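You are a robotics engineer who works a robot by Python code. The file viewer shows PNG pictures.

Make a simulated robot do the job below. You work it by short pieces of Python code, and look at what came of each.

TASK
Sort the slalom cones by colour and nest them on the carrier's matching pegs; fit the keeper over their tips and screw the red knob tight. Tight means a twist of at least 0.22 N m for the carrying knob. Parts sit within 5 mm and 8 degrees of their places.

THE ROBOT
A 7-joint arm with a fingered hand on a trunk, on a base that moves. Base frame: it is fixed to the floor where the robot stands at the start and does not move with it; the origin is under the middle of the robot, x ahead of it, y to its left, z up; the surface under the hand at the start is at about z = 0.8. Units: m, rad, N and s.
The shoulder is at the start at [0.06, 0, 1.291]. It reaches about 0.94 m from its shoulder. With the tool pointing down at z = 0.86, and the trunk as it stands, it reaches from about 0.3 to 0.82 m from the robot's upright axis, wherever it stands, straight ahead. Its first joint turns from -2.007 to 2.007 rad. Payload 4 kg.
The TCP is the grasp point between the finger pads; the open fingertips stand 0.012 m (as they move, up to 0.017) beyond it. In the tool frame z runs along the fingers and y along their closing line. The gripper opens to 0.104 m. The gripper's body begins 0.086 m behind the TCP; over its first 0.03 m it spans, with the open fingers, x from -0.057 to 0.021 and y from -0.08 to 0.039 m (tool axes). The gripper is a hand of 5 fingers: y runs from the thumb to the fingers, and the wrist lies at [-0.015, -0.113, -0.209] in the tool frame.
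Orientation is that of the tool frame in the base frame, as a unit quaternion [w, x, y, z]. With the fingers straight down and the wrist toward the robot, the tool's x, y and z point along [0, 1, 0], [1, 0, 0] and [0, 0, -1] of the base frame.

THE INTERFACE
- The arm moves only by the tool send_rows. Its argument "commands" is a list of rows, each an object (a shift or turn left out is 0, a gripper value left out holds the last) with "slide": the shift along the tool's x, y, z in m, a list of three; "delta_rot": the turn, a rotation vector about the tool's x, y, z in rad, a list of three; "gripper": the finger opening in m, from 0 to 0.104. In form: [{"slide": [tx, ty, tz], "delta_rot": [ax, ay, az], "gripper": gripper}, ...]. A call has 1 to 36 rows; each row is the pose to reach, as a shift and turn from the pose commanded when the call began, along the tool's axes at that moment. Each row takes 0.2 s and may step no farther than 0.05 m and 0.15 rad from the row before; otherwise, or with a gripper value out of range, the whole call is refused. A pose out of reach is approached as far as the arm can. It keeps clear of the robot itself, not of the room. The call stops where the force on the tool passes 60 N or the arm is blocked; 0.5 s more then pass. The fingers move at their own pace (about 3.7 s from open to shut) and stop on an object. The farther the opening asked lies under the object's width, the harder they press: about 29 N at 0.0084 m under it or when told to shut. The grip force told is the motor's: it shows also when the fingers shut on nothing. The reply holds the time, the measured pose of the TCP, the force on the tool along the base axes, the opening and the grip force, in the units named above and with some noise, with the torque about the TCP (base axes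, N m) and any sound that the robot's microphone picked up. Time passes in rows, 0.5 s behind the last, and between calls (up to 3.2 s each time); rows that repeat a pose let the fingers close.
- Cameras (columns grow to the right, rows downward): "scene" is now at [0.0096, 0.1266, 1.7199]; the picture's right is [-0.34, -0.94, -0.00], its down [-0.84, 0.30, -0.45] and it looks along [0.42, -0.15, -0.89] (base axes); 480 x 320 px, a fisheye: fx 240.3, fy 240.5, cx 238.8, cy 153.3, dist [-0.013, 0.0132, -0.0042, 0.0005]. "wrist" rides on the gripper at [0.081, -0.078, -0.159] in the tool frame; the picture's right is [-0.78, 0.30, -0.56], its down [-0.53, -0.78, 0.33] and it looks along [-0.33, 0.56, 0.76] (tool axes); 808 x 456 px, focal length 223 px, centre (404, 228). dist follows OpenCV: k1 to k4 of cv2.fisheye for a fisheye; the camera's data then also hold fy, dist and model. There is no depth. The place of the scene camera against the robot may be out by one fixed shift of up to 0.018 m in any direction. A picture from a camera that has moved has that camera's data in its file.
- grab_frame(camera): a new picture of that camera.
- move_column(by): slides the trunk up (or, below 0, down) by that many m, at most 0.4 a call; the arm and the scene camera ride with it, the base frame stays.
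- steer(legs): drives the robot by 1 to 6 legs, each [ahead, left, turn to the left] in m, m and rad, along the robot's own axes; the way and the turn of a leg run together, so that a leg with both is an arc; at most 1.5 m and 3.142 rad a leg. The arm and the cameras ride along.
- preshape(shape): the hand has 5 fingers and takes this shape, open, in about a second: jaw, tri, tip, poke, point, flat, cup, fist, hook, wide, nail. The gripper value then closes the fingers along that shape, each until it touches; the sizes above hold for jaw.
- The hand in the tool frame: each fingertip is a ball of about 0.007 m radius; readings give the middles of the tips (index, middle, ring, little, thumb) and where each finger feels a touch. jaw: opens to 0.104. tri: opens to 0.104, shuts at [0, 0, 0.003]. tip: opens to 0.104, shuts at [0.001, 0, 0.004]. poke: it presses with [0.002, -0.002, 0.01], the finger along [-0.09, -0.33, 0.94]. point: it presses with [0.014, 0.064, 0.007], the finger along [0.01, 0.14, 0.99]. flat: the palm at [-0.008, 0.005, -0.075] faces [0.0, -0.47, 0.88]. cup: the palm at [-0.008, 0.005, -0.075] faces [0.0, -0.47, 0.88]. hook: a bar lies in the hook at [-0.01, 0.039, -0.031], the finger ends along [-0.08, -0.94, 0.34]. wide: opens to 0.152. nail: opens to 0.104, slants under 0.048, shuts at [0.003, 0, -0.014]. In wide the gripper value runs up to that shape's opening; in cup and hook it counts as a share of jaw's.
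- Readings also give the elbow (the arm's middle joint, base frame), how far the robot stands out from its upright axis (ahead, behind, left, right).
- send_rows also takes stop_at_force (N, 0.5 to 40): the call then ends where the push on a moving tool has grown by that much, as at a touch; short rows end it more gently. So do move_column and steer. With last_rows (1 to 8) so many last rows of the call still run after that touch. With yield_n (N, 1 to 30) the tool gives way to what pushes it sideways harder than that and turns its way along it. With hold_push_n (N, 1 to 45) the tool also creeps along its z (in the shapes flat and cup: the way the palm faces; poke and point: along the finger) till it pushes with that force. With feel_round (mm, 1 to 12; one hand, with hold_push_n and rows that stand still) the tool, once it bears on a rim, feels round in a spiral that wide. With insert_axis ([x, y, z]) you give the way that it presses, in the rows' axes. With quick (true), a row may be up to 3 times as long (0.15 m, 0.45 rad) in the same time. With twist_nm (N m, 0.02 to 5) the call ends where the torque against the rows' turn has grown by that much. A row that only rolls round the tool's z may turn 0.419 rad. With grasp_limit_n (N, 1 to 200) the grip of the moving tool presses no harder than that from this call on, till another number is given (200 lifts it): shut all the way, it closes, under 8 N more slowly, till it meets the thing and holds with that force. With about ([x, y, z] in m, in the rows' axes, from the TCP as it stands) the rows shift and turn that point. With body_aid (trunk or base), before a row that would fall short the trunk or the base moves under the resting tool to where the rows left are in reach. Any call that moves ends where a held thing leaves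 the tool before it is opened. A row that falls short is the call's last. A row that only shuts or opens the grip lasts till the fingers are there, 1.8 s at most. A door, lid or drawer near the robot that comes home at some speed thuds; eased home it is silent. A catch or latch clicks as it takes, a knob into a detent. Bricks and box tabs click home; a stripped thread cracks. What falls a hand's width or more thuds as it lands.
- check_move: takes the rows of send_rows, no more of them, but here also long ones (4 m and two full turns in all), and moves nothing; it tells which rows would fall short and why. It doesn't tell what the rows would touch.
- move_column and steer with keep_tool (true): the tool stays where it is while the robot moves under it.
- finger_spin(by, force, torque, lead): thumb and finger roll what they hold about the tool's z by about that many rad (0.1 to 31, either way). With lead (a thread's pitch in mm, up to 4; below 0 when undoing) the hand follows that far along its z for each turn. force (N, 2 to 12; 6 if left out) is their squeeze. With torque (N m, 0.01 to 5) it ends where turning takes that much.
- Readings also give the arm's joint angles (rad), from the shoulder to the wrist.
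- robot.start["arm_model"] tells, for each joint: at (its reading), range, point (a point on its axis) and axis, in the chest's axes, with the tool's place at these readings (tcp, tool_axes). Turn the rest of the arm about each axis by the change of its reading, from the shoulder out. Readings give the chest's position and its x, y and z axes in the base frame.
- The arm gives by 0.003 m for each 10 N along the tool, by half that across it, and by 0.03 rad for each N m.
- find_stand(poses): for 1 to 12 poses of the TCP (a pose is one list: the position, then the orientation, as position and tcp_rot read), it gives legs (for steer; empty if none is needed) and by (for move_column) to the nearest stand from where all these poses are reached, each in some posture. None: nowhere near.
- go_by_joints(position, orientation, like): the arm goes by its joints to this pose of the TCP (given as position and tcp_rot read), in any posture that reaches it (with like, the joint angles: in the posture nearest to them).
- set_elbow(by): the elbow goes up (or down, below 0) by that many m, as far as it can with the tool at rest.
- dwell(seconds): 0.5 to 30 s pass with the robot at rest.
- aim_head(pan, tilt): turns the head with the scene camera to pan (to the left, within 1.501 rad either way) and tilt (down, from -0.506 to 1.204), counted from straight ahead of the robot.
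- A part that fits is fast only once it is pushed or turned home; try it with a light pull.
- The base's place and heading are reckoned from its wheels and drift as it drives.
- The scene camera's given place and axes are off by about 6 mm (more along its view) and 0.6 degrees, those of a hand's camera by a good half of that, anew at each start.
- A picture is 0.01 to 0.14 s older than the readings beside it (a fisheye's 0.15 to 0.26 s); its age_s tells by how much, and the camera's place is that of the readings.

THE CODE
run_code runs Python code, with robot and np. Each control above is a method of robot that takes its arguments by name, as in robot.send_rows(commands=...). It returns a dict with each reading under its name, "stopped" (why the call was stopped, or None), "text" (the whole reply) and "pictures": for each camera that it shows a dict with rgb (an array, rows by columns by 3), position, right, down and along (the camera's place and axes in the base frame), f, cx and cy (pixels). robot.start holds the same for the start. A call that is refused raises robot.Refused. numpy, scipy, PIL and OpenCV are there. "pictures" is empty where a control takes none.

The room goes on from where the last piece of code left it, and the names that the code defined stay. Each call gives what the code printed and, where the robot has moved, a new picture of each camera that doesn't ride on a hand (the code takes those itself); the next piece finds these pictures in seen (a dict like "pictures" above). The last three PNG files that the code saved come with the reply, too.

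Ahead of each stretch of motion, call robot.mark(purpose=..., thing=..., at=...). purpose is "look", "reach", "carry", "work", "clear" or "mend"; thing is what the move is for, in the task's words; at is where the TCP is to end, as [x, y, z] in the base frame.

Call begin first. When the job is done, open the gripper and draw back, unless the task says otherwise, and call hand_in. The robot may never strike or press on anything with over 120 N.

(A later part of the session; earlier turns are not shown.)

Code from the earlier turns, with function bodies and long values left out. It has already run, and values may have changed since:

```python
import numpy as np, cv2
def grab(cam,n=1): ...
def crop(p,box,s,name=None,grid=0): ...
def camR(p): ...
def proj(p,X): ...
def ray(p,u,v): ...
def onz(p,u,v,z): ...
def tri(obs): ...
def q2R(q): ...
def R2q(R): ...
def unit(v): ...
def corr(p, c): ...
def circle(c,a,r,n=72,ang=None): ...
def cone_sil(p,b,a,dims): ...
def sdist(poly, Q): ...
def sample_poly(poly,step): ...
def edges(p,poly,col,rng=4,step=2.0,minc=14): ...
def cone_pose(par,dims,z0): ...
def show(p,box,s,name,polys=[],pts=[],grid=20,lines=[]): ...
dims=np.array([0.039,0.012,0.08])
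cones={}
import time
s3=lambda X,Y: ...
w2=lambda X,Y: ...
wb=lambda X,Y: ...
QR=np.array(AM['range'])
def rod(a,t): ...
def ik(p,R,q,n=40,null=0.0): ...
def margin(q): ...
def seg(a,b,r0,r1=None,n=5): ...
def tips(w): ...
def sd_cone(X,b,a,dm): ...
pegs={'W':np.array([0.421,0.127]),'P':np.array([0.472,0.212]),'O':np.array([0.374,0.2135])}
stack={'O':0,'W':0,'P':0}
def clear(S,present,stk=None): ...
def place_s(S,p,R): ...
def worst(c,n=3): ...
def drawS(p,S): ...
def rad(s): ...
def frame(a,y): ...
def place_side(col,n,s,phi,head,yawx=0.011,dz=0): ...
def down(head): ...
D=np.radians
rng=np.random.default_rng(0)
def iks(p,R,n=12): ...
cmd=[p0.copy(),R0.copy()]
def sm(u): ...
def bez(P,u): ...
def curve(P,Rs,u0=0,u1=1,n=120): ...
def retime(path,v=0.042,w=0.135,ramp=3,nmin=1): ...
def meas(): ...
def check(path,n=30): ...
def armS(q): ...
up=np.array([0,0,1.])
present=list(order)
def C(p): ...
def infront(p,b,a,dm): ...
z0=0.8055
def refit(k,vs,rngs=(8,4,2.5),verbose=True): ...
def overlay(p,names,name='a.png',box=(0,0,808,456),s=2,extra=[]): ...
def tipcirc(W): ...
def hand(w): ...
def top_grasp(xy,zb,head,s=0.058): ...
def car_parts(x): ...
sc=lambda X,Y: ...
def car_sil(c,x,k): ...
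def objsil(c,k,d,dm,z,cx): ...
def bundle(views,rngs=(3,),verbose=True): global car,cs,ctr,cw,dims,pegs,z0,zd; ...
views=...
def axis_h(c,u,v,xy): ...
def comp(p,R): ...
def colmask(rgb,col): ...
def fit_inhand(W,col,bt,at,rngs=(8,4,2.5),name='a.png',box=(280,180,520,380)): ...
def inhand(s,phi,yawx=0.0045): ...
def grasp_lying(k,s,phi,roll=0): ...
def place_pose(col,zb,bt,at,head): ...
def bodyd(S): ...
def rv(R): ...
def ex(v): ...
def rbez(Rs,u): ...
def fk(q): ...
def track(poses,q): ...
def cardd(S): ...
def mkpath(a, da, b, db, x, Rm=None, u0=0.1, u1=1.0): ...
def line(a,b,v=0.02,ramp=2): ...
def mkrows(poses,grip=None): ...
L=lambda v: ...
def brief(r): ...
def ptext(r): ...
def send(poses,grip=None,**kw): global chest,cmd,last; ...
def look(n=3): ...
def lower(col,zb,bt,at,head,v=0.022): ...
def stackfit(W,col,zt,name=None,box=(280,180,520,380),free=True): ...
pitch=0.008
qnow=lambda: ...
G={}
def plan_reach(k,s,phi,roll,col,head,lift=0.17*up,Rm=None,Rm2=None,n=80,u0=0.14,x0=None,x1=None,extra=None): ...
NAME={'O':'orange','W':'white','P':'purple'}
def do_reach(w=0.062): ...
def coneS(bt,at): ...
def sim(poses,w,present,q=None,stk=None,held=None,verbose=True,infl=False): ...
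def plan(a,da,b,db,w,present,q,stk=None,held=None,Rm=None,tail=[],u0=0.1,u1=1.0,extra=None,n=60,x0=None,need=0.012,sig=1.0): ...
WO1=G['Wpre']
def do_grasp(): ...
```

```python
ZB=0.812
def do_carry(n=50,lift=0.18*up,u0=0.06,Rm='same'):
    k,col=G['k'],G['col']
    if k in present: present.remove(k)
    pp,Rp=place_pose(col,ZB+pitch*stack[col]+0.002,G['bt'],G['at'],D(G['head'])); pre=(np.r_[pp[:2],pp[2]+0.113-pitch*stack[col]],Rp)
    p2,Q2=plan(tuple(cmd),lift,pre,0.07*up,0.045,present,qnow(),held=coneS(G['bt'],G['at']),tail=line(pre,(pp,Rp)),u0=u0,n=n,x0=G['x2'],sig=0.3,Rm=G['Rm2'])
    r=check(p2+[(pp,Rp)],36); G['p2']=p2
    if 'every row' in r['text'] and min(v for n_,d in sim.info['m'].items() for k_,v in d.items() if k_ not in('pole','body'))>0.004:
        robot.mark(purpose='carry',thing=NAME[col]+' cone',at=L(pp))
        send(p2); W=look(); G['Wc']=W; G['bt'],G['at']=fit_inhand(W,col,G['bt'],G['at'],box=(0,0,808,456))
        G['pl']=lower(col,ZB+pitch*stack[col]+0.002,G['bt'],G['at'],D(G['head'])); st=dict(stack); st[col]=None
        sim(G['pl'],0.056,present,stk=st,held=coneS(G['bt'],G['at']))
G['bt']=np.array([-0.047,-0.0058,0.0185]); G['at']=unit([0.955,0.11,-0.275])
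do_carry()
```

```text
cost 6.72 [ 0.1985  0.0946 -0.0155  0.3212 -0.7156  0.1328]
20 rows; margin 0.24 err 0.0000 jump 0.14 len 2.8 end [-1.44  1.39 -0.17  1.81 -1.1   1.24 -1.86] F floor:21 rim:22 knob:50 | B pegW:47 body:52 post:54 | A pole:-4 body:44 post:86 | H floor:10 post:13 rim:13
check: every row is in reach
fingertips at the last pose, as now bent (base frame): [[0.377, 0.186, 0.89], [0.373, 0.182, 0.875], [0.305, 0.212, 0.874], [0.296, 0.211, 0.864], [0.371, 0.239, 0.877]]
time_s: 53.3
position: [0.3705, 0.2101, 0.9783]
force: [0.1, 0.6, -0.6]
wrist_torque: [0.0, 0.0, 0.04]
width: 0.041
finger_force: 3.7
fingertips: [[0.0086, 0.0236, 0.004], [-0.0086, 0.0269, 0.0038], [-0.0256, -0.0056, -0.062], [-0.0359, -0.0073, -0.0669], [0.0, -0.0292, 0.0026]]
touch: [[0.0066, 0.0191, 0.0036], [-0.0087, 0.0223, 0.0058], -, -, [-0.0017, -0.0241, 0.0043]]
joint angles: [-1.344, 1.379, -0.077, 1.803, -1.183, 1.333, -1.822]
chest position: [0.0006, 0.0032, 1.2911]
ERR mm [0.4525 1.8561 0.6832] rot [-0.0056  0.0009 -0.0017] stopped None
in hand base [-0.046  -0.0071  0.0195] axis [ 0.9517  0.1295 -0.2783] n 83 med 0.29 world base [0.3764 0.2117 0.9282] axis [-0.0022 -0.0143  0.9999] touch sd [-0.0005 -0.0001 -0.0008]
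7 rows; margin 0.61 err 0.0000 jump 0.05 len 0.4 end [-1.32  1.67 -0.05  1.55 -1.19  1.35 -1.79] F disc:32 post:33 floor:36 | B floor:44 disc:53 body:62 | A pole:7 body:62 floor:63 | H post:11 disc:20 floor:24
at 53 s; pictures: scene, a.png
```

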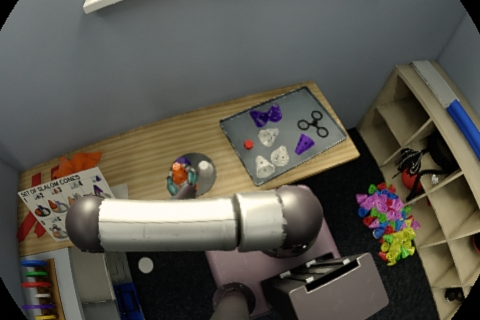

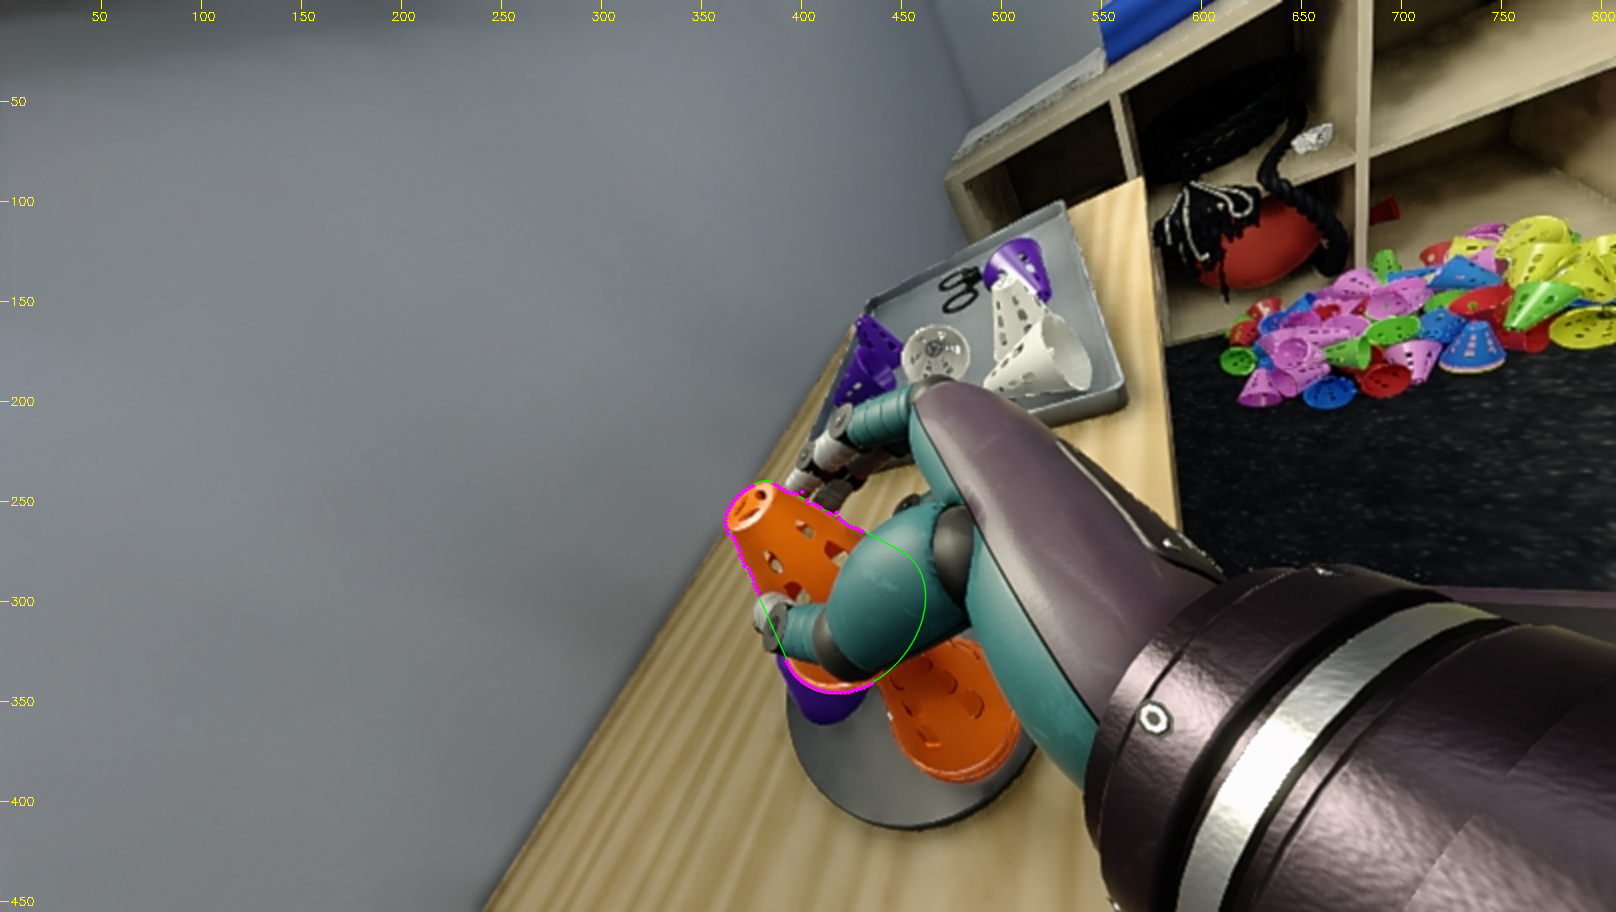

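```python
def do_place(w=0.057):
    col=G['col']; send(G['pl'])
    robot.mark(purpose='clear',thing=NAME[col]+' cone',at=L(cmd[0]))
    send([tuple(cmd)],w); W=look(); G['Wr']=W; stackfit(W,col,ZB+pitch*stack[col],'a.png'); stack[col]+=1
do_place()
def plan_top(k,head,col,head2,lift=0.17*up,n=80,u0=0.14,Rm=None,extra=None):
    pg,Rg=top_grasp(cones[k],z0,D(head)); pre=(pg+0.07*up,Rg); rest=[x for x in present if x!=k]
    p1,Q1=plan(tuple(cmd),lift,pre,0.07*up,0.058,present,qnow(),tail=line(pre,(pg,Rg)),u0=u0,n=n,Rm=Rm,extra=extra)
    bt,at=np.array([-0.0005,0,0.062]),-up; pp,Rp=top_grasp(pegs[col],ZB+pitch*stack[col],D(head2)); pre=(pp+0.113*up,Rp)
    p2,Q2=plan((pg,Rg),0.2*up,pre,0.07*up,0.035,rest,Q1[-1],held=coneS(bt,at),tail=line(pre,(pp,Rp)),u0=0.06,n=n)
    st=dict(stack); st[col]=None; sim(line(pre,(pp,Rp)),0.05,rest,Q2[len(p2)-1],st)
    r=check(p1+[(pg,Rg)]+p2+[(pp,Rp)],36)
    G.update(k=k,col=col,head=head,head2=head2,p1=p1,pg=pg,x2=plan.x,Q1=Q1,Q2=Q2,ok='every row' in r['text'])
plan_top('W3',-50,'W',-20)
```

```text
time_s: 55.2
position: [0.3681, 0.2067, 0.8808]
force: [-0.3, 1.0, -0.5]
wrist_torque: [-0.01, 0.03, 0.0]
width: 0.041
finger_force: 4.0
fingertips: [[0.0086, 0.0236, 0.004], [-0.0086, 0.0269, 0.0038], [-0.0256, -0.0056, -0.062], [-0.0359, -0.0073, -0.0669], [0.0, -0.0292, 0.0026]]
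touch: [[0.0073, 0.0195, 0.0021], [-0.0094, 0.0216, 0.0061], -, -, [-0.0021, -0.0239, 0.0037]]
joint angles: [-1.34, 1.662, -0.066, 1.545, -1.173, 1.335, -1.805]
chest position: [0.0006, 0.0032, 1.2912]
ERR mm [-0.4572  0.7273  1.3889] rot [ 0.0014  0.0028 -0.0037] stopped None
time_s: 56.4
position: [0.368, 0.2068, 0.8808]
force: [-0.4, 1.0, 0.5]
mean force: [0.16, -0.13, 0.08]
wrist_torque: [0.01, -0.05, -0.02]
width: 0.0566
finger_force: 0.1
fingertips: [[0.0086, 0.0361, 0.0038], [-0.0093, 0.0355, 0.0044], [-0.025, -0.007, -0.056], [-0.0369, -0.0065, -0.0642], [0.0, -0.0368, 0.003]]
joint angles: [-1.34, 1.662, -0.065, 1.545, -1.173, 1.335, -1.806]
chest position: [0.0006, 0.0032, 1.2911]
ERR mm [-0.5572  0.8273  1.3889] rot [ 0.0002  0.0029 -0.0021] stopped None
stack O [ 0.8109  0.8278  0.0001 -0.001 ] n 108 med 0.25
cost 14.46 [ 0.2183  0.0668  0.063   0.6555  0.7645 -0.4072]
19 rows; margin 0.00 err 0.0080 jump 0.22 len 4.4 end [ 0.29  0.96 -0.18  2.27 -2.86  0.67 -2.87] F pegO:7 post:30 disc:44 | B body:35 floor:56 pegO:56 | A pole:7 body:34 floor:73
cost 8.91 [ 0.0666  0.0164 -0.0539  0.0271 -0.0358  0.1445]
13 rows; margin 0.00 err 0.0095 jump 0.19 len 2.1 end [-0.97  0.85 -0.47  2.24 -2.4   0.31 -2.84] F W1:39 W2:42 P3:62 | B body:75 W2:87 P3:103 | A pole:32 body:72 W1:120 | H floor:11 post:13 W2:18
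8 rows; margin 0.21 err 0.0000 jump 0.06 len 0.6 end [-0.9   1.22 -0.35  2.07 -2.55  0.48 -2.55] F post:34 pegO:41 disc:53 | B post:44 pegO:84 body:95 | A pole:32 body:84 post:90
check: every row is in reach
fingertips at the last pose, as now bent (base frame): [[0.458, 0.122, 0.87], [0.452, 0.106, 0.87], [0.407, 0.104, 0.93], [0.403, 0.093, 0.938], [0.388, 0.138, 0.871]]
at 56 s; pictures: scene, a.png
```

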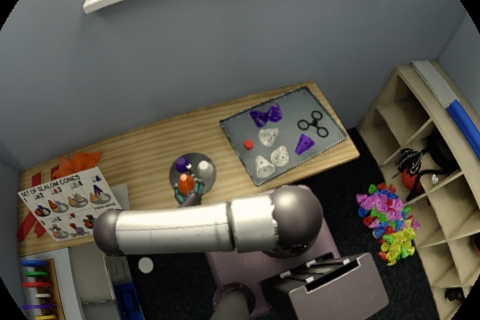

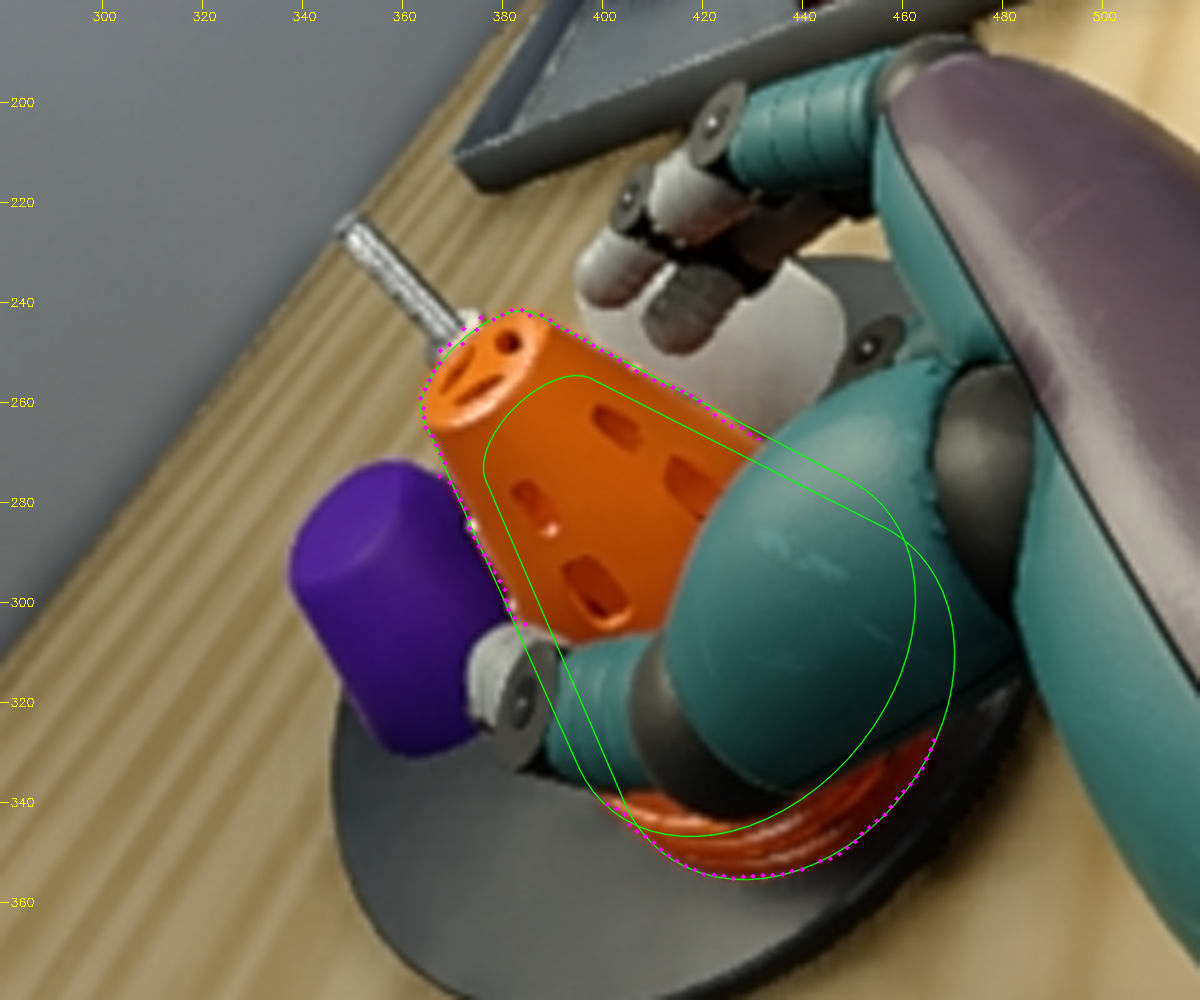

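```python
pitch=0.0084; ZB=0.811
plan_top('W3',-125,'W',-140)
print(np.round(G['Q1'][::3],2)); print(np.round(G['Q2'][::3],2))
```

```text
cost 34.04 [ 0.0962  0.1989 -0.0876  0.3931  0.3762 -0.5108]
19 rows; margin 0.00 err 0.0785 jump 0.23 len 3.8 end [ 0.84  1.17  0.69  1.91 -1.47  1.28 -3.  ] F pegO:7 post:32 disc:44 | B floor:55 pegO:55 body:62 | A pole:7 body:62 floor:73
cost 25.62 [-0.0676  0.0994 -0.0571 -0.0706 -0.0843 -0.1218]
13 rows; margin 0.00 err 0.0647 jump 0.12 len 1.7 end [ 0.24  1.35  1.04  1.58 -1.02  1.63 -2.7 ] F W2:42 W1:54 P3:59 | B W1:90 W2:106 P3:114 | A pole:98 body:109 W1:129 | H post:11 floor:11 W2:19
8 rows; margin 0.27 err 0.0000 jump 0.03 len 0.4 end [ 0.17  1.57  0.91  1.43 -1.15  1.5  -2.73] F post:13 pegO:37 pegP:42 | B post:35 pegO:57 pegP:113 | A post:69 body:94 pole:97
check: would fall short: row 16, 17, 18, 19, 20, 21, 22, 23, 24, 25 (row 16: joint 7 at its end (1 is at the shoulder); short by 0.015 m and 0.017 rad; another posture of the arm reaches the last pose; with body_aid the robot looks for a place from which the rows are in reach)
fingertips at the last pose, as now bent (base frame): [[0.401, 0.096, 0.869], [0.39, 0.109, 0.869], [0.412, 0.149, 0.929], [0.404, 0.158, 0.937], [0.451, 0.149, 0.87]]
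[[-1.34  1.63 -0.07  1.58 -1.18  1.33 -1.8 ]
 [-1.26  1.35 -0.07  1.82 -1.2   1.24 -1.84]
 [-1.    1.09 -0.01  1.96 -1.16  1.02 -2.04]
 [-0.63  0.91  0.05  2.04 -1.06  0.83 -2.38]
 [-0.13  0.84  0.14  2.05 -0.93  0.78 -2.91]
 [ 0.53  0.95  0.47  1.98 -1.19  1.04 -3.  ]
 [ 0.84  1.17  0.69  1.91 -1.47  1.28 -3.  ]
 [ 0.85  1.29  0.68  1.86 -1.56  1.3  -3.  ]
 [ 0.79  1.36  0.61  1.8  -1.58  1.24 -3.  ]]
[[ 0.8   1.32  0.62  1.82 -1.56  1.24 -3.  ]
 [ 0.85  1.16  0.84  1.98 -1.43  1.41 -3.  ]
 [ 0.67  1.14  1.02  2.   -1.19  1.55 -2.85]
 [ 0.36  1.23  1.08  1.78 -1.02  1.63 -2.66]
 [ 0.24  1.35  1.04  1.58 -1.02  1.63 -2.7 ]
 [ 0.21  1.42  0.99  1.54 -1.07  1.58 -2.71]
 [ 0.18  1.52  0.93  1.47 -1.13  1.52 -2.72]]
at 56 s; pictures: scene
```

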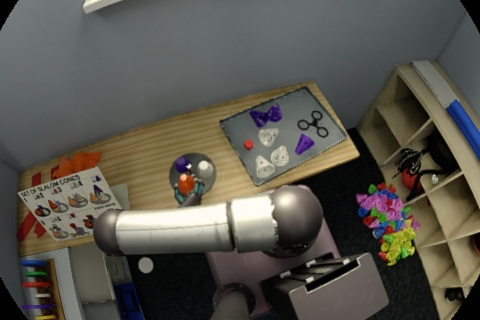

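```python
import itertools
def ik2(p,R,q):
    for it in range(40):
        pp,RR,P,A=fk(q); e=np.r_[p-pp,0.3*rv(R@RR.T)]
        if e@e<1e-8: return q
        J=np.vstack([np.cross(A,pp-P).T,0.3*A.T]); dq=J.T@np.linalg.solve(J@J.T+1e-4*np.eye(6),e); dq*=min(1,0.5/np.abs(dq).max()); q=np.clip(q+dq,QR[:,0]+0.15,QR[:,1]-0.15)
    return None
def sols(p,R,n=30):
    out=[]
    for i in range(n):
        q=ik2(p,R,np.r_[rng.uniform(-1.3,1.5),1.5,rng.uniform(-1.2,1.2),1.4,rng.uniform(-2.5,2.5),rng.uniform(-1.5,1.5),rng.uniform(-2.7,2.7)])
        if q is None or abs(q[2])>1.5 or any(np.abs(q-o).max()<0.25 for o in out): continue
        S=armS(q)[1:]
        if min(bodyd(S))<0.005 or cardd(S)<0.04 or min(clear(S,[]).values())<0.03: continue
        out.append(q)
    return out
t=time.time(); N={}
GP={'W1':(0.045,70,0),'W2':(0.045,72,0),'P1':(0.044,78,-16),'P3':(0.045,70,0)}
for k in GP: N[k]=[(None,q) for q in sols(*grasp_lying(k,GP[k][0],D(GP[k][1]),D(GP[k][2])),120)]
for k in('W3','P2'): N[k]=[(h,q) for h in range(-180,180,30) for q in sols(*top_grasp(cones[k],z0,D(h)))]
bt2,at2,_=inhand(0.045,D(73),0.008)
for col,st in (('W',{'O':3,'W':None,'P':0}),('P',{'O':3,'W':3,'P':None})):
    N[col+'top']=[];N[col+'side']=[]
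    for h in range(-180,180,15):
        for nm,(p,R),w in (('top',top_grasp(pegs[col],ZB,D(h)),0.05),('side',place_pose(col,ZB+0.01,bt2,at2,D(h)),0.056)):
            F,B=hand(w)
            if min(clear(place_s(F,p,R),[],st).values())>0.012 and min(clear(place_s(B,p,R),[],st).values())>0.015: N[col+nm]+=[(h,q) for q in sols(p,R,25)]
print(time.time()-t,{k:(len(v),sorted({h for h,_ in v if h is not None})) for k,v in N.items()})
wq=np.array([1.2,1.2,1,1,.7,.7,.7])
def dp(seq,q):
    Qp=np.array([q]); c=np.zeros(1); back=[]
    for k in seq:
        Qn=np.array([x for _,x in N[k]]); M=c[:,None]+np.linalg.norm((Qp[:,None]-Qn[None])*wq,axis=2)**1.5; back.append(M.argmin(0)); c=M.min(0); Qp=Qn
    i=c.argmin(); out=[]
    for k,b in zip(seq[::-1],back[::-1]): out.append((k,)+N[k][i]); i=b[i]
    return c.min(),out[::-1]
res=[]
for ow in (('W3','W1','W2'),('W3','W2','W1'),('W2','W3','W1')):
    for op in itertools.permutations(('P1','P2','P3')):
        seq=[]
        for k in ow+op: seq+=[k,k[0]+('top' if k in('W3','P2') else 'side')]
        res.append(dp(seq,qnow())+(ow+op,))
res.sort(key=lambda r:r[0])
for r in res[:8]: print(round(r[0],1),r[2])
for r in res[:2]:
    for k,h,q in r[1]: print(k,h,np.round(q,2))
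    print()
```

```text
5.634806394577026 {'W1': (11, []), 'W2': (9, []), 'P1': (18, []), 'P3': (13, []), 'W3': (115, [-180, -150, -120, -90, -60, -30, 0, 30, 60, 90, 120, 150]), 'P2': (94, [-120, -90, -60, -30, 0, 30, 60, 90]), 'Wtop': (55, [-135, -45, -30, -15, 0, 15, 30]), 'Wside': (0, []), 'Ptop': (75, [-15, 75, 90, 105, 120, 135, 150]), 'Pside': (0, [])}
Traceback (most recent call last):
  File "code41", line 43, in <module>
    res.append(dp(seq,qnow())+(ow+op,))
               ~~^^^^^^^^^^^^
  File "code41", line 34, in dp
    Qn=np.array([x for _,x in N[k]]); M=c[:,None]+np.linalg.norm((Qp[:,None]-Qn[None])*wq,axis=2)**1.5; back.append(M.argmin(0)); c=M.min(0); Qp=Qn
                                                                  ~~~~~~~~~~^~~~~~~~~
ValueError: operands could not be broadcast together with shapes (11,1,7) (1,0)
at 56 s; pictures: none, as the robot has not moved
```

```python
for col,st in (('W',{'O':3,'W':None,'P':0}),('P',{'O':3,'W':3,'P':None})):
    for h in range(-120,190,15):
        p,R=place_pose(col,ZB+0.01,bt2,at2,D(h)); F,B=hand(0.056)
        print(col,h,worst(clear(place_s(F,p,R),[],st)),'|',worst(clear(place_s(B,p,R),[],st)),len(sols(p,R,25)))
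print(bt2,at2,p,R)
```

```text
W -120 post:-9 pegP:-5 pegO:2 | pegP:-13 post:5 pegO:24 0
W -105 post:-11 pegO:-1 pegP:3 | pegP:-9 post:-1 pegO:2 0
W -90 pegO:-18 post:-14 pegP:14 | pegO:-22 post:6 pegP:6 0
W -75 pegO:-34 post:-3 pegP:13 | pegO:-38 post:13 pegP:23 0
W -60 pegO:-14 post:-5 pegP:14 | pegO:-32 post:26 disc:33 6
W -45 pegO:-18 post:-7 pegP:22 | pegO:-21 disc:33 floor:37 0
W -30 post:-13 pegO:-10 disc:25 | pegO:-5 disc:33 floor:37 0
W -15 post:-4 pegO:-4 disc:25 | pegO:12 disc:35 floor:37 0
W 0 pegO:-0 post:4 disc:25 | pegO:35 floor:37 disc:38 3
W 15 post:9 pegO:11 disc:25 | floor:37 disc:43 pegO:59 0
W 30 post:17 pegO:23 disc:25 | floor:37 disc:48 rim:79 0
W 45 disc:25 post:27 pegO:28 | floor:37 disc:51 rim:63 0
W 60 disc:25 floor:29 pegO:34 | floor:37 rim:53 disc:54 0
W 75 disc:26 floor:29 pegO:42 | rim:31 floor:37 disc:54 0
W 90 disc:26 floor:29 post:49 | rim:29 floor:37 disc:53 0
W 105 disc:25 floor:29 post:40 | rim:27 floor:37 knob:43 0
W 120 disc:25 floor:29 post:32 | knob:17 rim:26 floor:37 0
W 135 post:23 disc:25 floor:29 | knob:16 rim:29 floor:37 0
W 150 post:15 disc:25 floor:29 | rim:28 disc:37 floor:37 0
W 165 post:10 pegP:23 disc:25 | rim:29 disc:34 floor:37 0
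W 180 post:4 pegP:17 disc:25 | rim:30 pegP:33 disc:33 0
P -120 disc:25 floor:29 post:32 | wall:17 floor:37 disc:47 0
P -105 post:23 disc:25 floor:29 | floor:37 disc:42 wall:55 0
P -90 post:15 pegO:23 disc:25 | disc:37 floor:37 pegO:66 0
P -75 post:10 pegO:10 disc:25 | disc:34 floor:37 pegO:46 0
P -60 pegO:2 post:4 disc:25 | pegO:24 disc:33 floor:37 0
P -45 post:-5 pegO:-1 disc:25 | pegO:2 disc:33 floor:37 0
P -30 pegO:-18 post:-14 pegW:23 | pegO:-22 post:32 disc:33 0
P -15 pegO:-34 post:-9 pegW:10 | pegO:-38 post:17 disc:33 5
P 0 pegO:-14 post:-9 pegW:2 | pegO:-32 post:5 pegW:24 4
P 15 pegO:-18 post:-11 pegW:-1 | pegO:-21 post:-1 pegW:2 0
P 30 pegW:-18 post:-14 pegO:-10 | pegW:-22 pegO:-5 post:6 0
P 45 pegW:-34 pegO:-4 post:-3 | pegW:-38 pegO:12 post:13 0
P 60 pegW:-14 post:-5 pegO:-0 | pegW:-32 post:26 disc:33 6
P 75 pegW:-18 post:-7 pegO:11 | pegW:-21 disc:33 floor:37 0
P 90 post:-13 pegW:-10 pegO:23 | pegW:-5 disc:33 floor:37 0
P 105 post:-4 pegW:-4 disc:25 | pegW:12 rim:30 disc:35 0
P 120 pegW:-0 post:4 disc:25 | knob:24 rim:30 pegW:35 0
P 135 post:9 pegW:11 disc:25 | rim:31 floor:37 disc:43 0
P 150 post:17 pegW:23 disc:25 | rim:30 floor:37 disc:48 0
P 165 disc:25 post:27 pegW:28 | floor:37 rim:40 disc:51 0
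P 180 disc:25 floor:29 pegW:34 | wall:16 floor:37 disc:54 0
[-0.0464 -0.006   0.018 ] [ 0.9469  0.1327 -0.2927] [0.4757 0.2067 0.871 ] [[-0.2954  0.     -0.9554]
 [-0.1268  0.9912  0.0392]
 [ 0.9469  0.1327 -0.2927]]
at 56 s; pictures: none, as the robot has not moved
```

```python
def sols(p,R,n=30):
    out=[]
    for i in range(n):
        q=ik2(p,R,np.r_[rng.uniform(-1.3,1.5),1.5,rng.uniform(-1.2,1.2),1.4,rng.uniform(-2.5,2.5),rng.uniform(-1.5,1.5),rng.uniform(-2.7,2.7)])
        if q is None or abs(q[2])>1.5 or any(np.abs(q-o).max()<0.25 for o in out): continue
        S=armS(q)[1:]
        if min(bodyd(S))<0.005 or cardd(S)<0.04 or min(clear(S,[]).values())<0.012: continue
        out.append(q)
    return out
bt2,at2,_=inhand(0.045,D(68),0.008)
for col,hs in (('W',range(15,166,15)),('P',range(135,181,15))):
    N[col+'side']=[(h,q) for h in hs for q in sols(*place_pose(col,ZB+0.01,bt2,at2,D(h)),30)]
print({k:(len(v),sorted({h for h,_ in v if h is not None})) for k,v in N.items()})
res=[]
for ow in (('W3','W1','W2'),('W3','W2','W1'),('W2','W3','W1')):
    for op in itertools.permutations(('P1','P2','P3')):
        seq=[]
        for k in ow+op: seq+=[k,k[0]+('top' if k in('W3','P2') else 'side')]
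        res.append(dp(seq,qnow())+(ow+op,))
res.sort(key=lambda r:r[0])
for r in res[:10]: print(round(r[0],1),r[2])
for r in res[:2]:
    for k,h,q in r[1]: print(k,h,np.round(q,2))
    print()
```

```text
{'W1': (11, []), 'W2': (9, []), 'P1': (18, []), 'P3': (13, []), 'W3': (115, [-180, -150, -120, -90, -60, -30, 0, 30, 60, 90, 120, 150]), 'P2': (94, [-120, -90, -60, -30, 0, 30, 60, 90]), 'Wtop': (55, [-135, -45, -30, -15, 0, 15, 30]), 'Wside': (49, [75, 90, 105, 120, 135, 150, 165]), 'Ptop': (75, [-15, 75, 90, 105, 120, 135, 150]), 'Pside': (25, [135, 150, 165])}
26.5 ('W3', 'W2', 'W1', 'P3', 'P2', 'P1')
26.6 ('W3', 'W2', 'W1', 'P3', 'P1', 'P2')
26.8 ('W3', 'W2', 'W1', 'P2', 'P1', 'P3')
26.9 ('W3', 'W2', 'W1', 'P2', 'P3', 'P1')
27.1 ('W3', 'W2', 'W1', 'P1', 'P2', 'P3')
27.3 ('W3', 'W1', 'W2', 'P3', 'P2', 'P1')
27.3 ('W3', 'W1', 'W2', 'P2', 'P1', 'P3')
27.4 ('W3', 'W1', 'W2', 'P2', 'P3', 'P1')
27.5 ('W3', 'W1', 'W2', 'P3', 'P1', 'P2')
27.5 ('W3', 'W1', 'W2', 'P1', 'P2', 'P3')
W3 -120 [-0.38  1.41 -0.69  1.83 -2.71 -0.42 -1.38]
Wtop -135 [-0.84  1.36 -0.55  1.45 -2.71 -1.1  -0.6 ]
W2 None [ 0.3   1.83 -0.6   0.4  -2.71 -1.8  -1.23]
Wside 120 [ 0.27  1.63 -0.05  1.43 -1.66 -1.41  1.3 ]
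W1 None [-0.07  1.41 -0.07  1.52 -0.69  0.98  1.94]
Wside 90 [ 0.06  1.69 -0.2   1.75 -0.92 -1.69  1.11]
P3 None [ 0.15  1.75 -0.75  1.87 -0.35 -1.48 -0.24]
Pside 135 [-0.12  1.71 -0.26  1.09 -1.49 -1.58  1.57]
P2 30 [ 0.42  1.42 -0.4   1.15 -1.61 -0.89  0.96]
Ptop 90 [-0.08  1.22  0.16  1.62 -1.95 -0.54  0.59]
P1 None [-0.    1.64  0.03  0.87 -1.23  1.18  1.81]
Pside 135 [ 0.27  1.73  0.33  1.09 -2.16 -1.2   1.67]

W3 -120 [-0.38  1.41 -0.69  1.83 -2.71 -0.42 -1.38]
Wtop -135 [-0.84  1.36 -0.55  1.45 -2.71 -1.1  -0.6 ]
W2 None [ 0.3   1.83 -0.6   0.4  -2.71 -1.8  -1.23]
Wside 120 [ 0.27  1.63 -0.05  1.43 -1.66 -1.41  1.3 ]
W1 None [-0.07  1.41 -0.07  1.52 -0.69  0.98  1.94]
Wside 90 [ 0.06  1.69 -0.2   1.75 -0.92 -1.69  1.11]
P3 None [-0.04  1.95 -0.9   1.87 -0.17 -1.55  0.03]
Pside 135 [-0.29  1.79 -0.54  1.09 -1.17 -1.76  1.62]
P1 None [-0.17  1.67 -0.31  0.87 -0.83  1.04  1.72]
Pside 135 [ 0.06  1.69  0.    1.09 -1.77 -1.41  1.58]
P2 30 [ 0.42  1.42 -0.4   1.15 -1.61 -0.89  0.96]
Ptop 90 [-0.08  1.22  0.16  1.62 -1.95 -0.54  0.59]
at 56 s; pictures: none, as the robot has not moved
```

```python
def jrot(qa,qb,Ra,Rb,n=25):
    Rs=[fk(qa+(qb-qa)*u)[1] for u in np.linspace(0,1,n)]; ea=rv(Ra@Rs[0].T); eb=rv(Rb@Rs[-1].T)
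    Rs=[ex(ea*(1-u)+eb*u)@R for u,R in zip(np.linspace(0,1,n),Rs)]
    def f(u):
        i=min(int(u*(n-1)),n-2); return rbez([Rs[i],Rs[i+1]],u*(n-1)-i)
    return f
_mk=mkpath
def mkpath(a,da,b,db,x,Rm=None,u0=0.1,u1=1.0):
    if not callable(Rm): return _mk(a,da,b,db,x,Rm,u0,u1)
    P=[a[0],a[0]+da,(a[0]+da+b[0]+db)/2+x[:3],b[0]+db,b[0]]; out=[]
    for u in np.linspace(0,1,50):
        t=np.clip((u-u0)/(u1-u0),0,1); t=0.5*t+0.5*sm(t); out.append((bez(P,u),ex(2*t*(1-t)*x[3:6])@Rm(t)))
    return retime(out)
def near(qt,k=1.0): return lambda Q:k*np.linalg.norm(Q[-1]-qt)
def snap(p,R,q):
    s=ik2(p,R,np.array(q,float)); return s if s is not None else track([(p,R)]*3,np.array(q,float))[0][-1]
def plan_top(k,head,col,head2,qg,qp,lift=0.17*up,n=100,u0=0.14):
    pg,Rg=top_grasp(cones[k],z0,D(head)); pre=(pg+0.07*up,Rg); rest=[x for x in present if x!=k]; qg=snap(pg,Rg,qg)
    p1,Q1=plan(tuple(cmd),lift,pre,0.07*up,0.058,present,qnow(),tail=line(pre,(pg,Rg)),u0=u0,n=n,Rm=jrot(qnow(),qg,cmd[1],Rg),extra=near(qg))
    bt,at=np.array([-0.0005,0,0.062]),-up; pp,Rp=top_grasp(pegs[col],ZB+pitch*stack[col],D(head2)); pre=(pp+0.113*up,Rp); qp=snap(pp,Rp,qp)
    p2,Q2=plan((pg,Rg),0.2*up,pre,0.07*up,0.035,rest,Q1[-1],held=coneS(bt,at),tail=line(pre,(pp,Rp)),u0=0.06,n=n,Rm=jrot(Q1[-1],qp,Rg,Rp),extra=near(qp))
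    st=dict(stack); st[col]=None; sim(line(pre,(pp,Rp)),0.05,rest,Q2[len(p2)-1],st)
    r=check(p1+[(pg,Rg)]+p2+[(pp,Rp)],36)
    G.update(k=k,col=col,head=head,head2=head2,p1=p1,pg=pg,x2=plan.x,Q1=Q1,Q2=Q2,qp=qp,ok='every row' in r['text'])
plan_top('W3',-120,'W',-135,[-0.38,1.41,-0.69,1.83,-2.71,-0.42,-1.38],[-0.84,1.36,-0.55,1.45,-2.71,-1.1,-0.6])
print(np.round(G['Q1'][::3],2)); print(np.round(G['Q2'][::3],2))
```

```text
cost 7.89 [ 0.2455  0.0745  0.0755  0.3245  0.1011 -0.5208]
18 rows; margin 0.34 err 0.0003 jump 0.19 len 3.7 end [-0.58  1.42 -0.98  1.94 -2.29 -0.63 -1.8 ] F pegO:7 post:30 disc:44 | B body:49 pegO:55 floor:56 | A pole:7 body:47 floor:73
cost 4.04 [ 0.0086  0.0013 -0.0773 -0.1019 -0.2124 -0.1775]
13 rows; margin 0.49 err 0.0000 jump 0.12 len 1.8 end [-1.2   1.49 -1.2   1.59 -2.23 -1.51 -1.02] F W2:44 W1:52 P3:59 | B W1:93 W2:105 P3:113 | A pole:16 body:91 W1:127 | H floor:11 post:12 W2:20
8 rows; margin 0.50 err 0.0000 jump 0.03 len 0.3 end [-1.15  1.69 -1.08  1.45 -2.09 -1.41 -0.94] F post:16 pegO:40 pegP:40 | B post:36 pegO:60 pegP:114 | A pole:17 post:68 body:73
check: every row is in reach
fingertips at the last pose, as now bent (base frame): [[0.404, 0.094, 0.869], [0.392, 0.106, 0.869], [0.41, 0.148, 0.929], [0.401, 0.156, 0.937], [0.449, 0.151, 0.87]]
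[[-1.34  1.63 -0.07  1.58 -1.18  1.33 -1.8 ]
 [-1.28  1.37 -0.13  1.86 -1.27  1.24 -1.78]
 [-1.04  0.99 -0.27  2.18 -1.58  0.82 -1.68]
 [-0.67  0.75 -0.44  2.31 -2.07  0.35 -1.7 ]
 [-0.56  0.88 -0.78  2.2  -2.16 -0.2  -1.95]
 [-0.55  1.26 -0.95  2.02 -2.29 -0.52 -1.88]
 [-0.58  1.44 -0.98  1.93 -2.26 -0.63 -1.81]
 [-0.57  1.56 -0.94  1.86 -2.17 -0.61 -1.81]]
[[-0.59  1.6  -0.95  1.85 -2.12 -0.63 -1.83]
 [-0.73  1.43 -1.12  1.98 -2.18 -0.81 -1.82]
 [-1.    1.38 -1.25  1.97 -2.22 -1.12 -1.49]
 [-1.18  1.41 -1.26  1.77 -2.25 -1.42 -1.15]
 [-1.2   1.49 -1.2   1.59 -2.23 -1.51 -1.02]
 [-1.18  1.55 -1.16  1.55 -2.18 -1.48 -1.  ]
 [-1.16  1.65 -1.1   1.48 -2.11 -1.43 -0.96]]
at 56 s; pictures: scene
```

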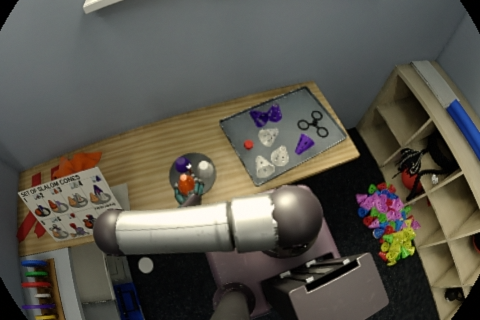

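```python
def do_reach_top(w=0.058):
    robot.mark(purpose='reach',thing='upright %s cone'%NAME[G['col']],at=L(G['pg']))
    send(G['p1'],w); W=look(4); G['Wpre']=W; print(cones[G['k']]); refit(G['k'],[W],(5,2.5)); overlay(W,present,extra=tipcirc(W))
    pg,Rg=top_grasp(cones[G['k']],z0,D(G['head'])); pc,Rc=comp(pg,Rg); G['pa']=line(tuple(cmd),(pc,Rc)); G['w']=w
    sim(G['pa'],w,present); check(G['pa'])
do_reach_top()
```

```text
time_s: 60.5
position: [0.3752, -0.1911, 0.9366]
force: [0.2, 0.0, -0.2]
wrist_torque: [-0.03, 0.01, -0.02]
width: 0.0572
finger_force: 0.0
fingertips: [[0.0083, 0.0364, 0.0035], [-0.0071, 0.0358, 0.0038], [-0.0252, -0.0078, -0.0547], [-0.0357, -0.0072, -0.0622], [0.0, -0.0368, 0.003]]
joint angles: [-0.578, 1.391, -0.96, 1.948, -2.337, -0.604, -1.77]
chest position: [0.0021, 0.0011, 1.2903]
ERR mm [0.543  1.093  0.2027] rot [ 0.0014 -0.0025  0.0036] stopped None
[ 0.3744 -0.192 ]
W3 [ 0.3762 -0.1932] n 70 med 0.2655820831254732
6 rows; margin 0.56 err 0.0000 jump 0.04 len 0.3 end [-0.56  1.6  -0.91  1.83 -2.16 -0.6  -1.79] F W3:8 W2:35 P3:42 | B W3:46 W1:84 W2:96 | A pole:61 body:90 W3:108
check: every row is in reach
fingertips at the last pose, as now bent (base frame): [[0.365, -0.229, 0.862], [0.351, -0.22, 0.862], [0.358, -0.174, 0.921], [0.349, -0.168, 0.928], [0.394, -0.161, 0.863]]
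at 61 s; pictures: scene, a.png
```

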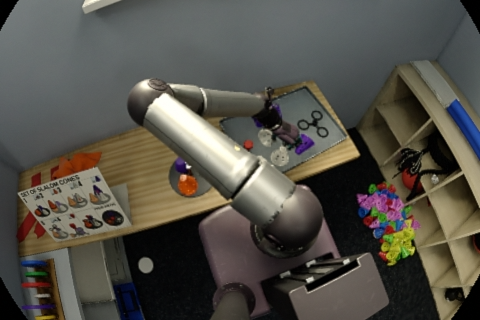

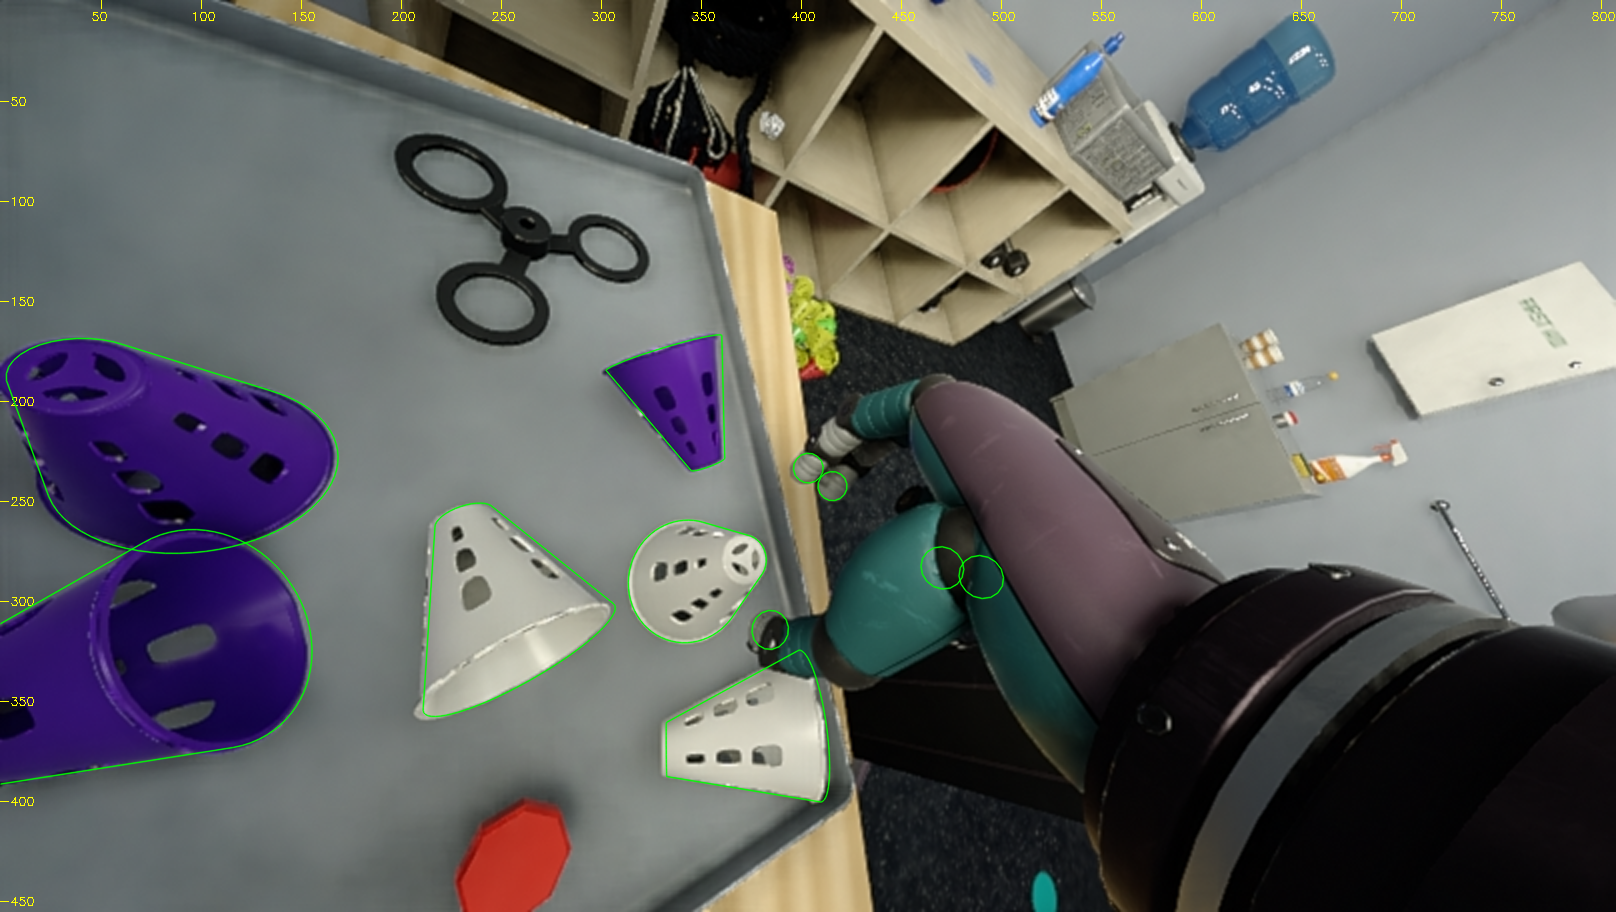

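```python
WW3=G['Wpre']
views+= [(WO1,['O1']),(WW3,['W1','W2','W3','P1','P2','P3'])]
bundle(views,(4,))
pg,Rg=top_grasp(cones['W3'],z0,D(G['head'])); pc,Rc=comp(pg,Rg); G['pa']=line(tuple(cmd),(pc,Rc))
def do_grasp_top():
    pa=G['pa']; send(pa+[pa[-1]]*2,[G['w']]*len(pa)+[0.031]*2,grasp_limit_n=4)
    W=look(); G['bt'],G['at']=fit_inhand(W,G['col'],np.array([-0.0005,0,0.062]),-up)
do_grasp_top()
```

```text
cost 224.51692352176784 n 2874 
cw [ 0.0005 -0.0013  0.0037  0.0041  0.0016  0.0038] 
cs [ 0.0088 -0.0019  0.0048  0.0031 -0.003  -0.009 ] 
dims [0.0384 0.0123 0.0797] z0 0.80317210614294 bias [-0.1429 -0.1619] 
car [ 0.4233  0.1803 -1.5838  0.0564  0.8075  0.0348  0.0185  0.0493  0.1006] {'W': array([0.4226, 0.1239]), 'P': array([0.4725, 0.2079]), 'O': array([0.3749, 0.2091])} 
 [[-0.0004 -0.0002  0.0003  0.0001 -0.0003  0.    ]
 [ 0.     -0.      0.      0.     -0.     -0.0001]
 [ 0.0007 -0.0006 -0.0001  0.0005  0.0001  0.0003]
 [-0.0013  0.0005  0.0008  0.0002 -0.0004  0.0001]
 [-0.0002 -0.0001 -0.0001  0.      0.0001  0.    ]
 [-0.0004  0.0001 -0.0005  0.0001 -0.0006 -0.0004]
 [ 0.0009 -0.0003  0.      0.0002  0.0006 -0.0001]
 [ 0.0006  0.     -0.0002 -0.0005  0.0006  0.0002]]
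{'O1': array([ 0.5656, -0.1018,  1.3728]), 'O2': array([ 0.5232, -0.2784, -2.7252]), 'O3': array([ 0.5692, -0.3745]), 'O3old': array([ 0.6335, -0.4353]), 'P1': array([ 0.5577, -0.1834,  0.3237]), 'P2': array([ 0.5865, -0.2573]), 'P3': array([ 0.4001, -0.3354,  2.0597]), 'W1': array([ 0.3231, -0.1028, -0.0274]), 'W2': array([ 0.4662, -0.1606, -1.1543]), 'W3': array([ 0.375 , -0.1931])}
time_s: 63.5
position: [0.3749, -0.1943, 0.8669]
force: [0.1, -0.6, 1.4]
mean force: [0.17, -0.48, 0.7]
wrist_torque: [0.0, 0.03, -0.01]
width: 0.0357
finger_force: 4.2
fingertips: [[0.0078, 0.0254, 0.0041], [-0.009, 0.0256, 0.0043], [-0.0249, -0.0074, -0.0615], [-0.037, -0.0059, -0.0673], [0.0003, -0.0253, 0.0026]]
touch: [[0.0073, 0.0193, 0.0051], [-0.0069, 0.0181, 0.0061], -, -, [0.0007, -0.0185, 0.0057]]
joint angles: [-0.522, 1.545, -0.855, 1.831, -2.272, -0.545, -1.707]
chest position: [0.002, 0.0011, 1.2903]
ERR mm [0.1666 0.0769 2.4306] rot [-0.0014  0.0025  0.0013] stopped None
in hand base [0.0012 0.0003 0.0631] axis [-0.0028  0.0016 -1.    ] n 77 med 0.18 world base [ 0.3755 -0.1954  0.8038] axis [0.0017 0.0028 1.    ] touch sd [ 0.0004 -0.0003 -0.0007]
at 64 s; pictures: scene, a.png
```

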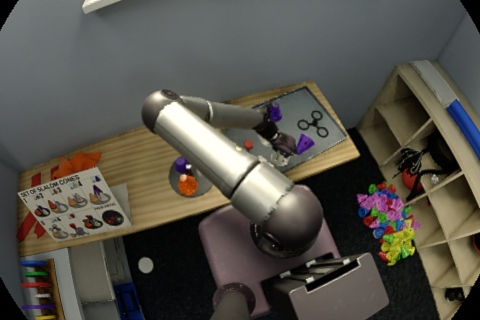

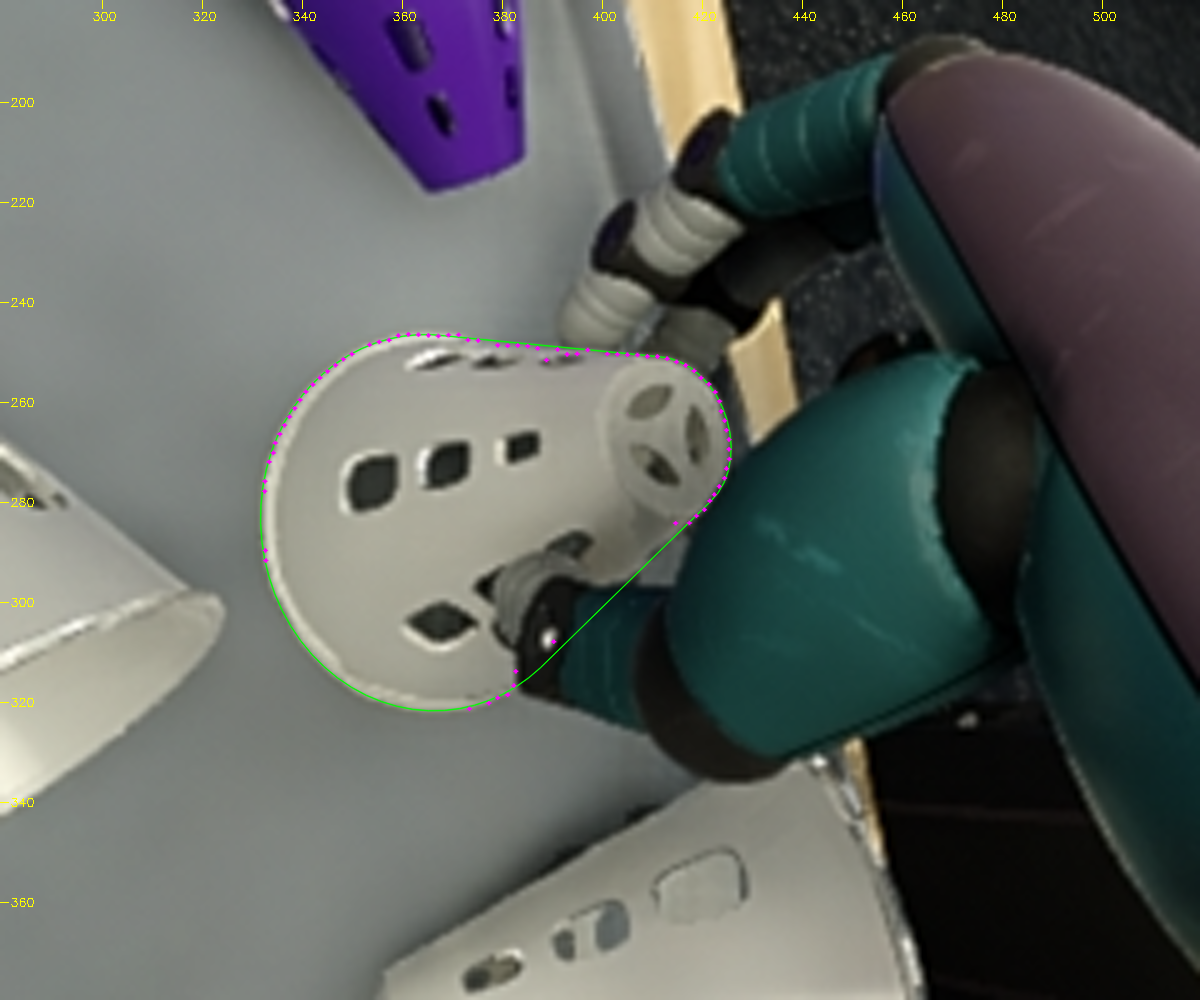

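```python
ZB=0.809
def top_place(col,zb,bt,at,head):
    R=down(head); R=ex(np.cross(R@at,up))@R; return np.r_[pegs[col],zb]-R@bt,R
def do_carry_top(n=50):
    k,col=G['k'],G['col']
    if k in present: present.remove(k)
    pp,Rp=top_place(col,ZB+pitch*stack[col]+0.002,G['bt'],G['at'],D(G['head2'])); pre=(pp+(0.113-pitch*stack[col])*up,Rp)
    p2,Q2=plan(tuple(cmd),0.2*up,pre,0.07*up,0.035,present,qnow(),held=coneS(G['bt'],G['at']),tail=line(pre,(pp,Rp)),u0=0.06,n=n,x0=G['x2'],sig=0.3,Rm=jrot(qnow(),G['qp'],cmd[1],Rp),extra=near(G['qp']))
    r=check(p2+[(pp,Rp)],36)
    if 'every row' in r['text'] and min(v for n_,d in sim.info['m'].items() for k_,v in d.items() if k_ not in('pole','body','floor'))>0.004:
        robot.mark(purpose='carry',thing=NAME[col]+' cone',at=L(pp))
        send(p2); W=look(); G['Wc']=W; G['bt'],G['at']=fit_inhand(W,col,G['bt'],G['at'],box=(0,0,808,456))
        pp,Rp=top_place(col,ZB+pitch*stack[col]+0.002,G['bt'],G['at'],D(G['head2'])); pc,Rc=comp(pp,Rp); h=cmd[0][2]-pc[2]
        G['pl']=retime(curve([cmd[0],pc+0.7*h*up,pc+0.4*h*up,pc],[cmd[1],Rc],0,0.5,n=30),v=0.022,ramp=2); st=dict(stack); st[col]=None
        sim(G['pl'],0.05,present,stk=st,held=coneS(G['bt'],G['at']))
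do_carry_top()
```

```text
cost 3.96 [ 0.0129  0.0119 -0.0509  0.1546 -0.1747 -0.16  ]
13 rows; margin 0.52 err 0.0000 jump 0.13 len 1.9 end [-1.19  1.44 -1.16  1.59 -2.29 -1.49 -0.98] F W2:44 W1:53 P3:57 | B W1:94 W2:106 P3:112 | A pole:20 body:95 W1:127 | H floor:10 post:12 W2:20
check: every row is in reach
fingertips at the last pose, as now bent (base frame): [[0.41, 0.103, 0.87], [0.398, 0.115, 0.87], [0.41, 0.149, 0.936], [0.4, 0.157, 0.942], [0.44, 0.144, 0.871]]
time_s: 66.6
position: [0.4242, 0.1256, 0.987]
force: [1.0, -0.1, -0.5]
wrist_torque: [0.02, 0.0, -0.01]
width: 0.0346
finger_force: 4.1
fingertips: [[0.0091, 0.0236, 0.0036], [-0.0093, 0.0242, 0.0045], [-0.0242, -0.0058, -0.0631], [-0.0359, -0.0058, -0.0685], [0.0003, -0.0253, 0.0026]]
touch: [[0.0076, 0.0193, 0.0066], [-0.0062, 0.0195, 0.0054], -, -, [0.0005, -0.0188, 0.0047]]
joint angles: [-1.124, 1.323, -1.016, 1.585, -2.424, -1.396, -0.887]
chest position: [0.0013, 0.0026, 1.2906]
ERR mm [ 2.0433  0.6051 -0.1197] rot [-0.0012  0.0014 -0.0031] stopped None
in hand base [-0.0021  0.0001  0.0621] axis [ 0.0347 -0.0023 -0.9994] n 87 med 0.19 world base [0.4223 0.127  0.9249] axis [ 0.0306 -0.0227  0.9993] touch sd [ 0.0006  0.0005 -0.0007]
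7 rows; margin 0.46 err 0.0000 jump 0.05 len 0.4 end [-1.12  1.6  -0.97  1.47 -2.21 -1.3  -0.86] F post:18 pegO:39 pegP:43 | B post:37 pegO:59 pegP:116 | A pole:22 post:67 body:90 | H disc:4 floor:8 post:11
at 67 s; pictures: scene, a.png
```

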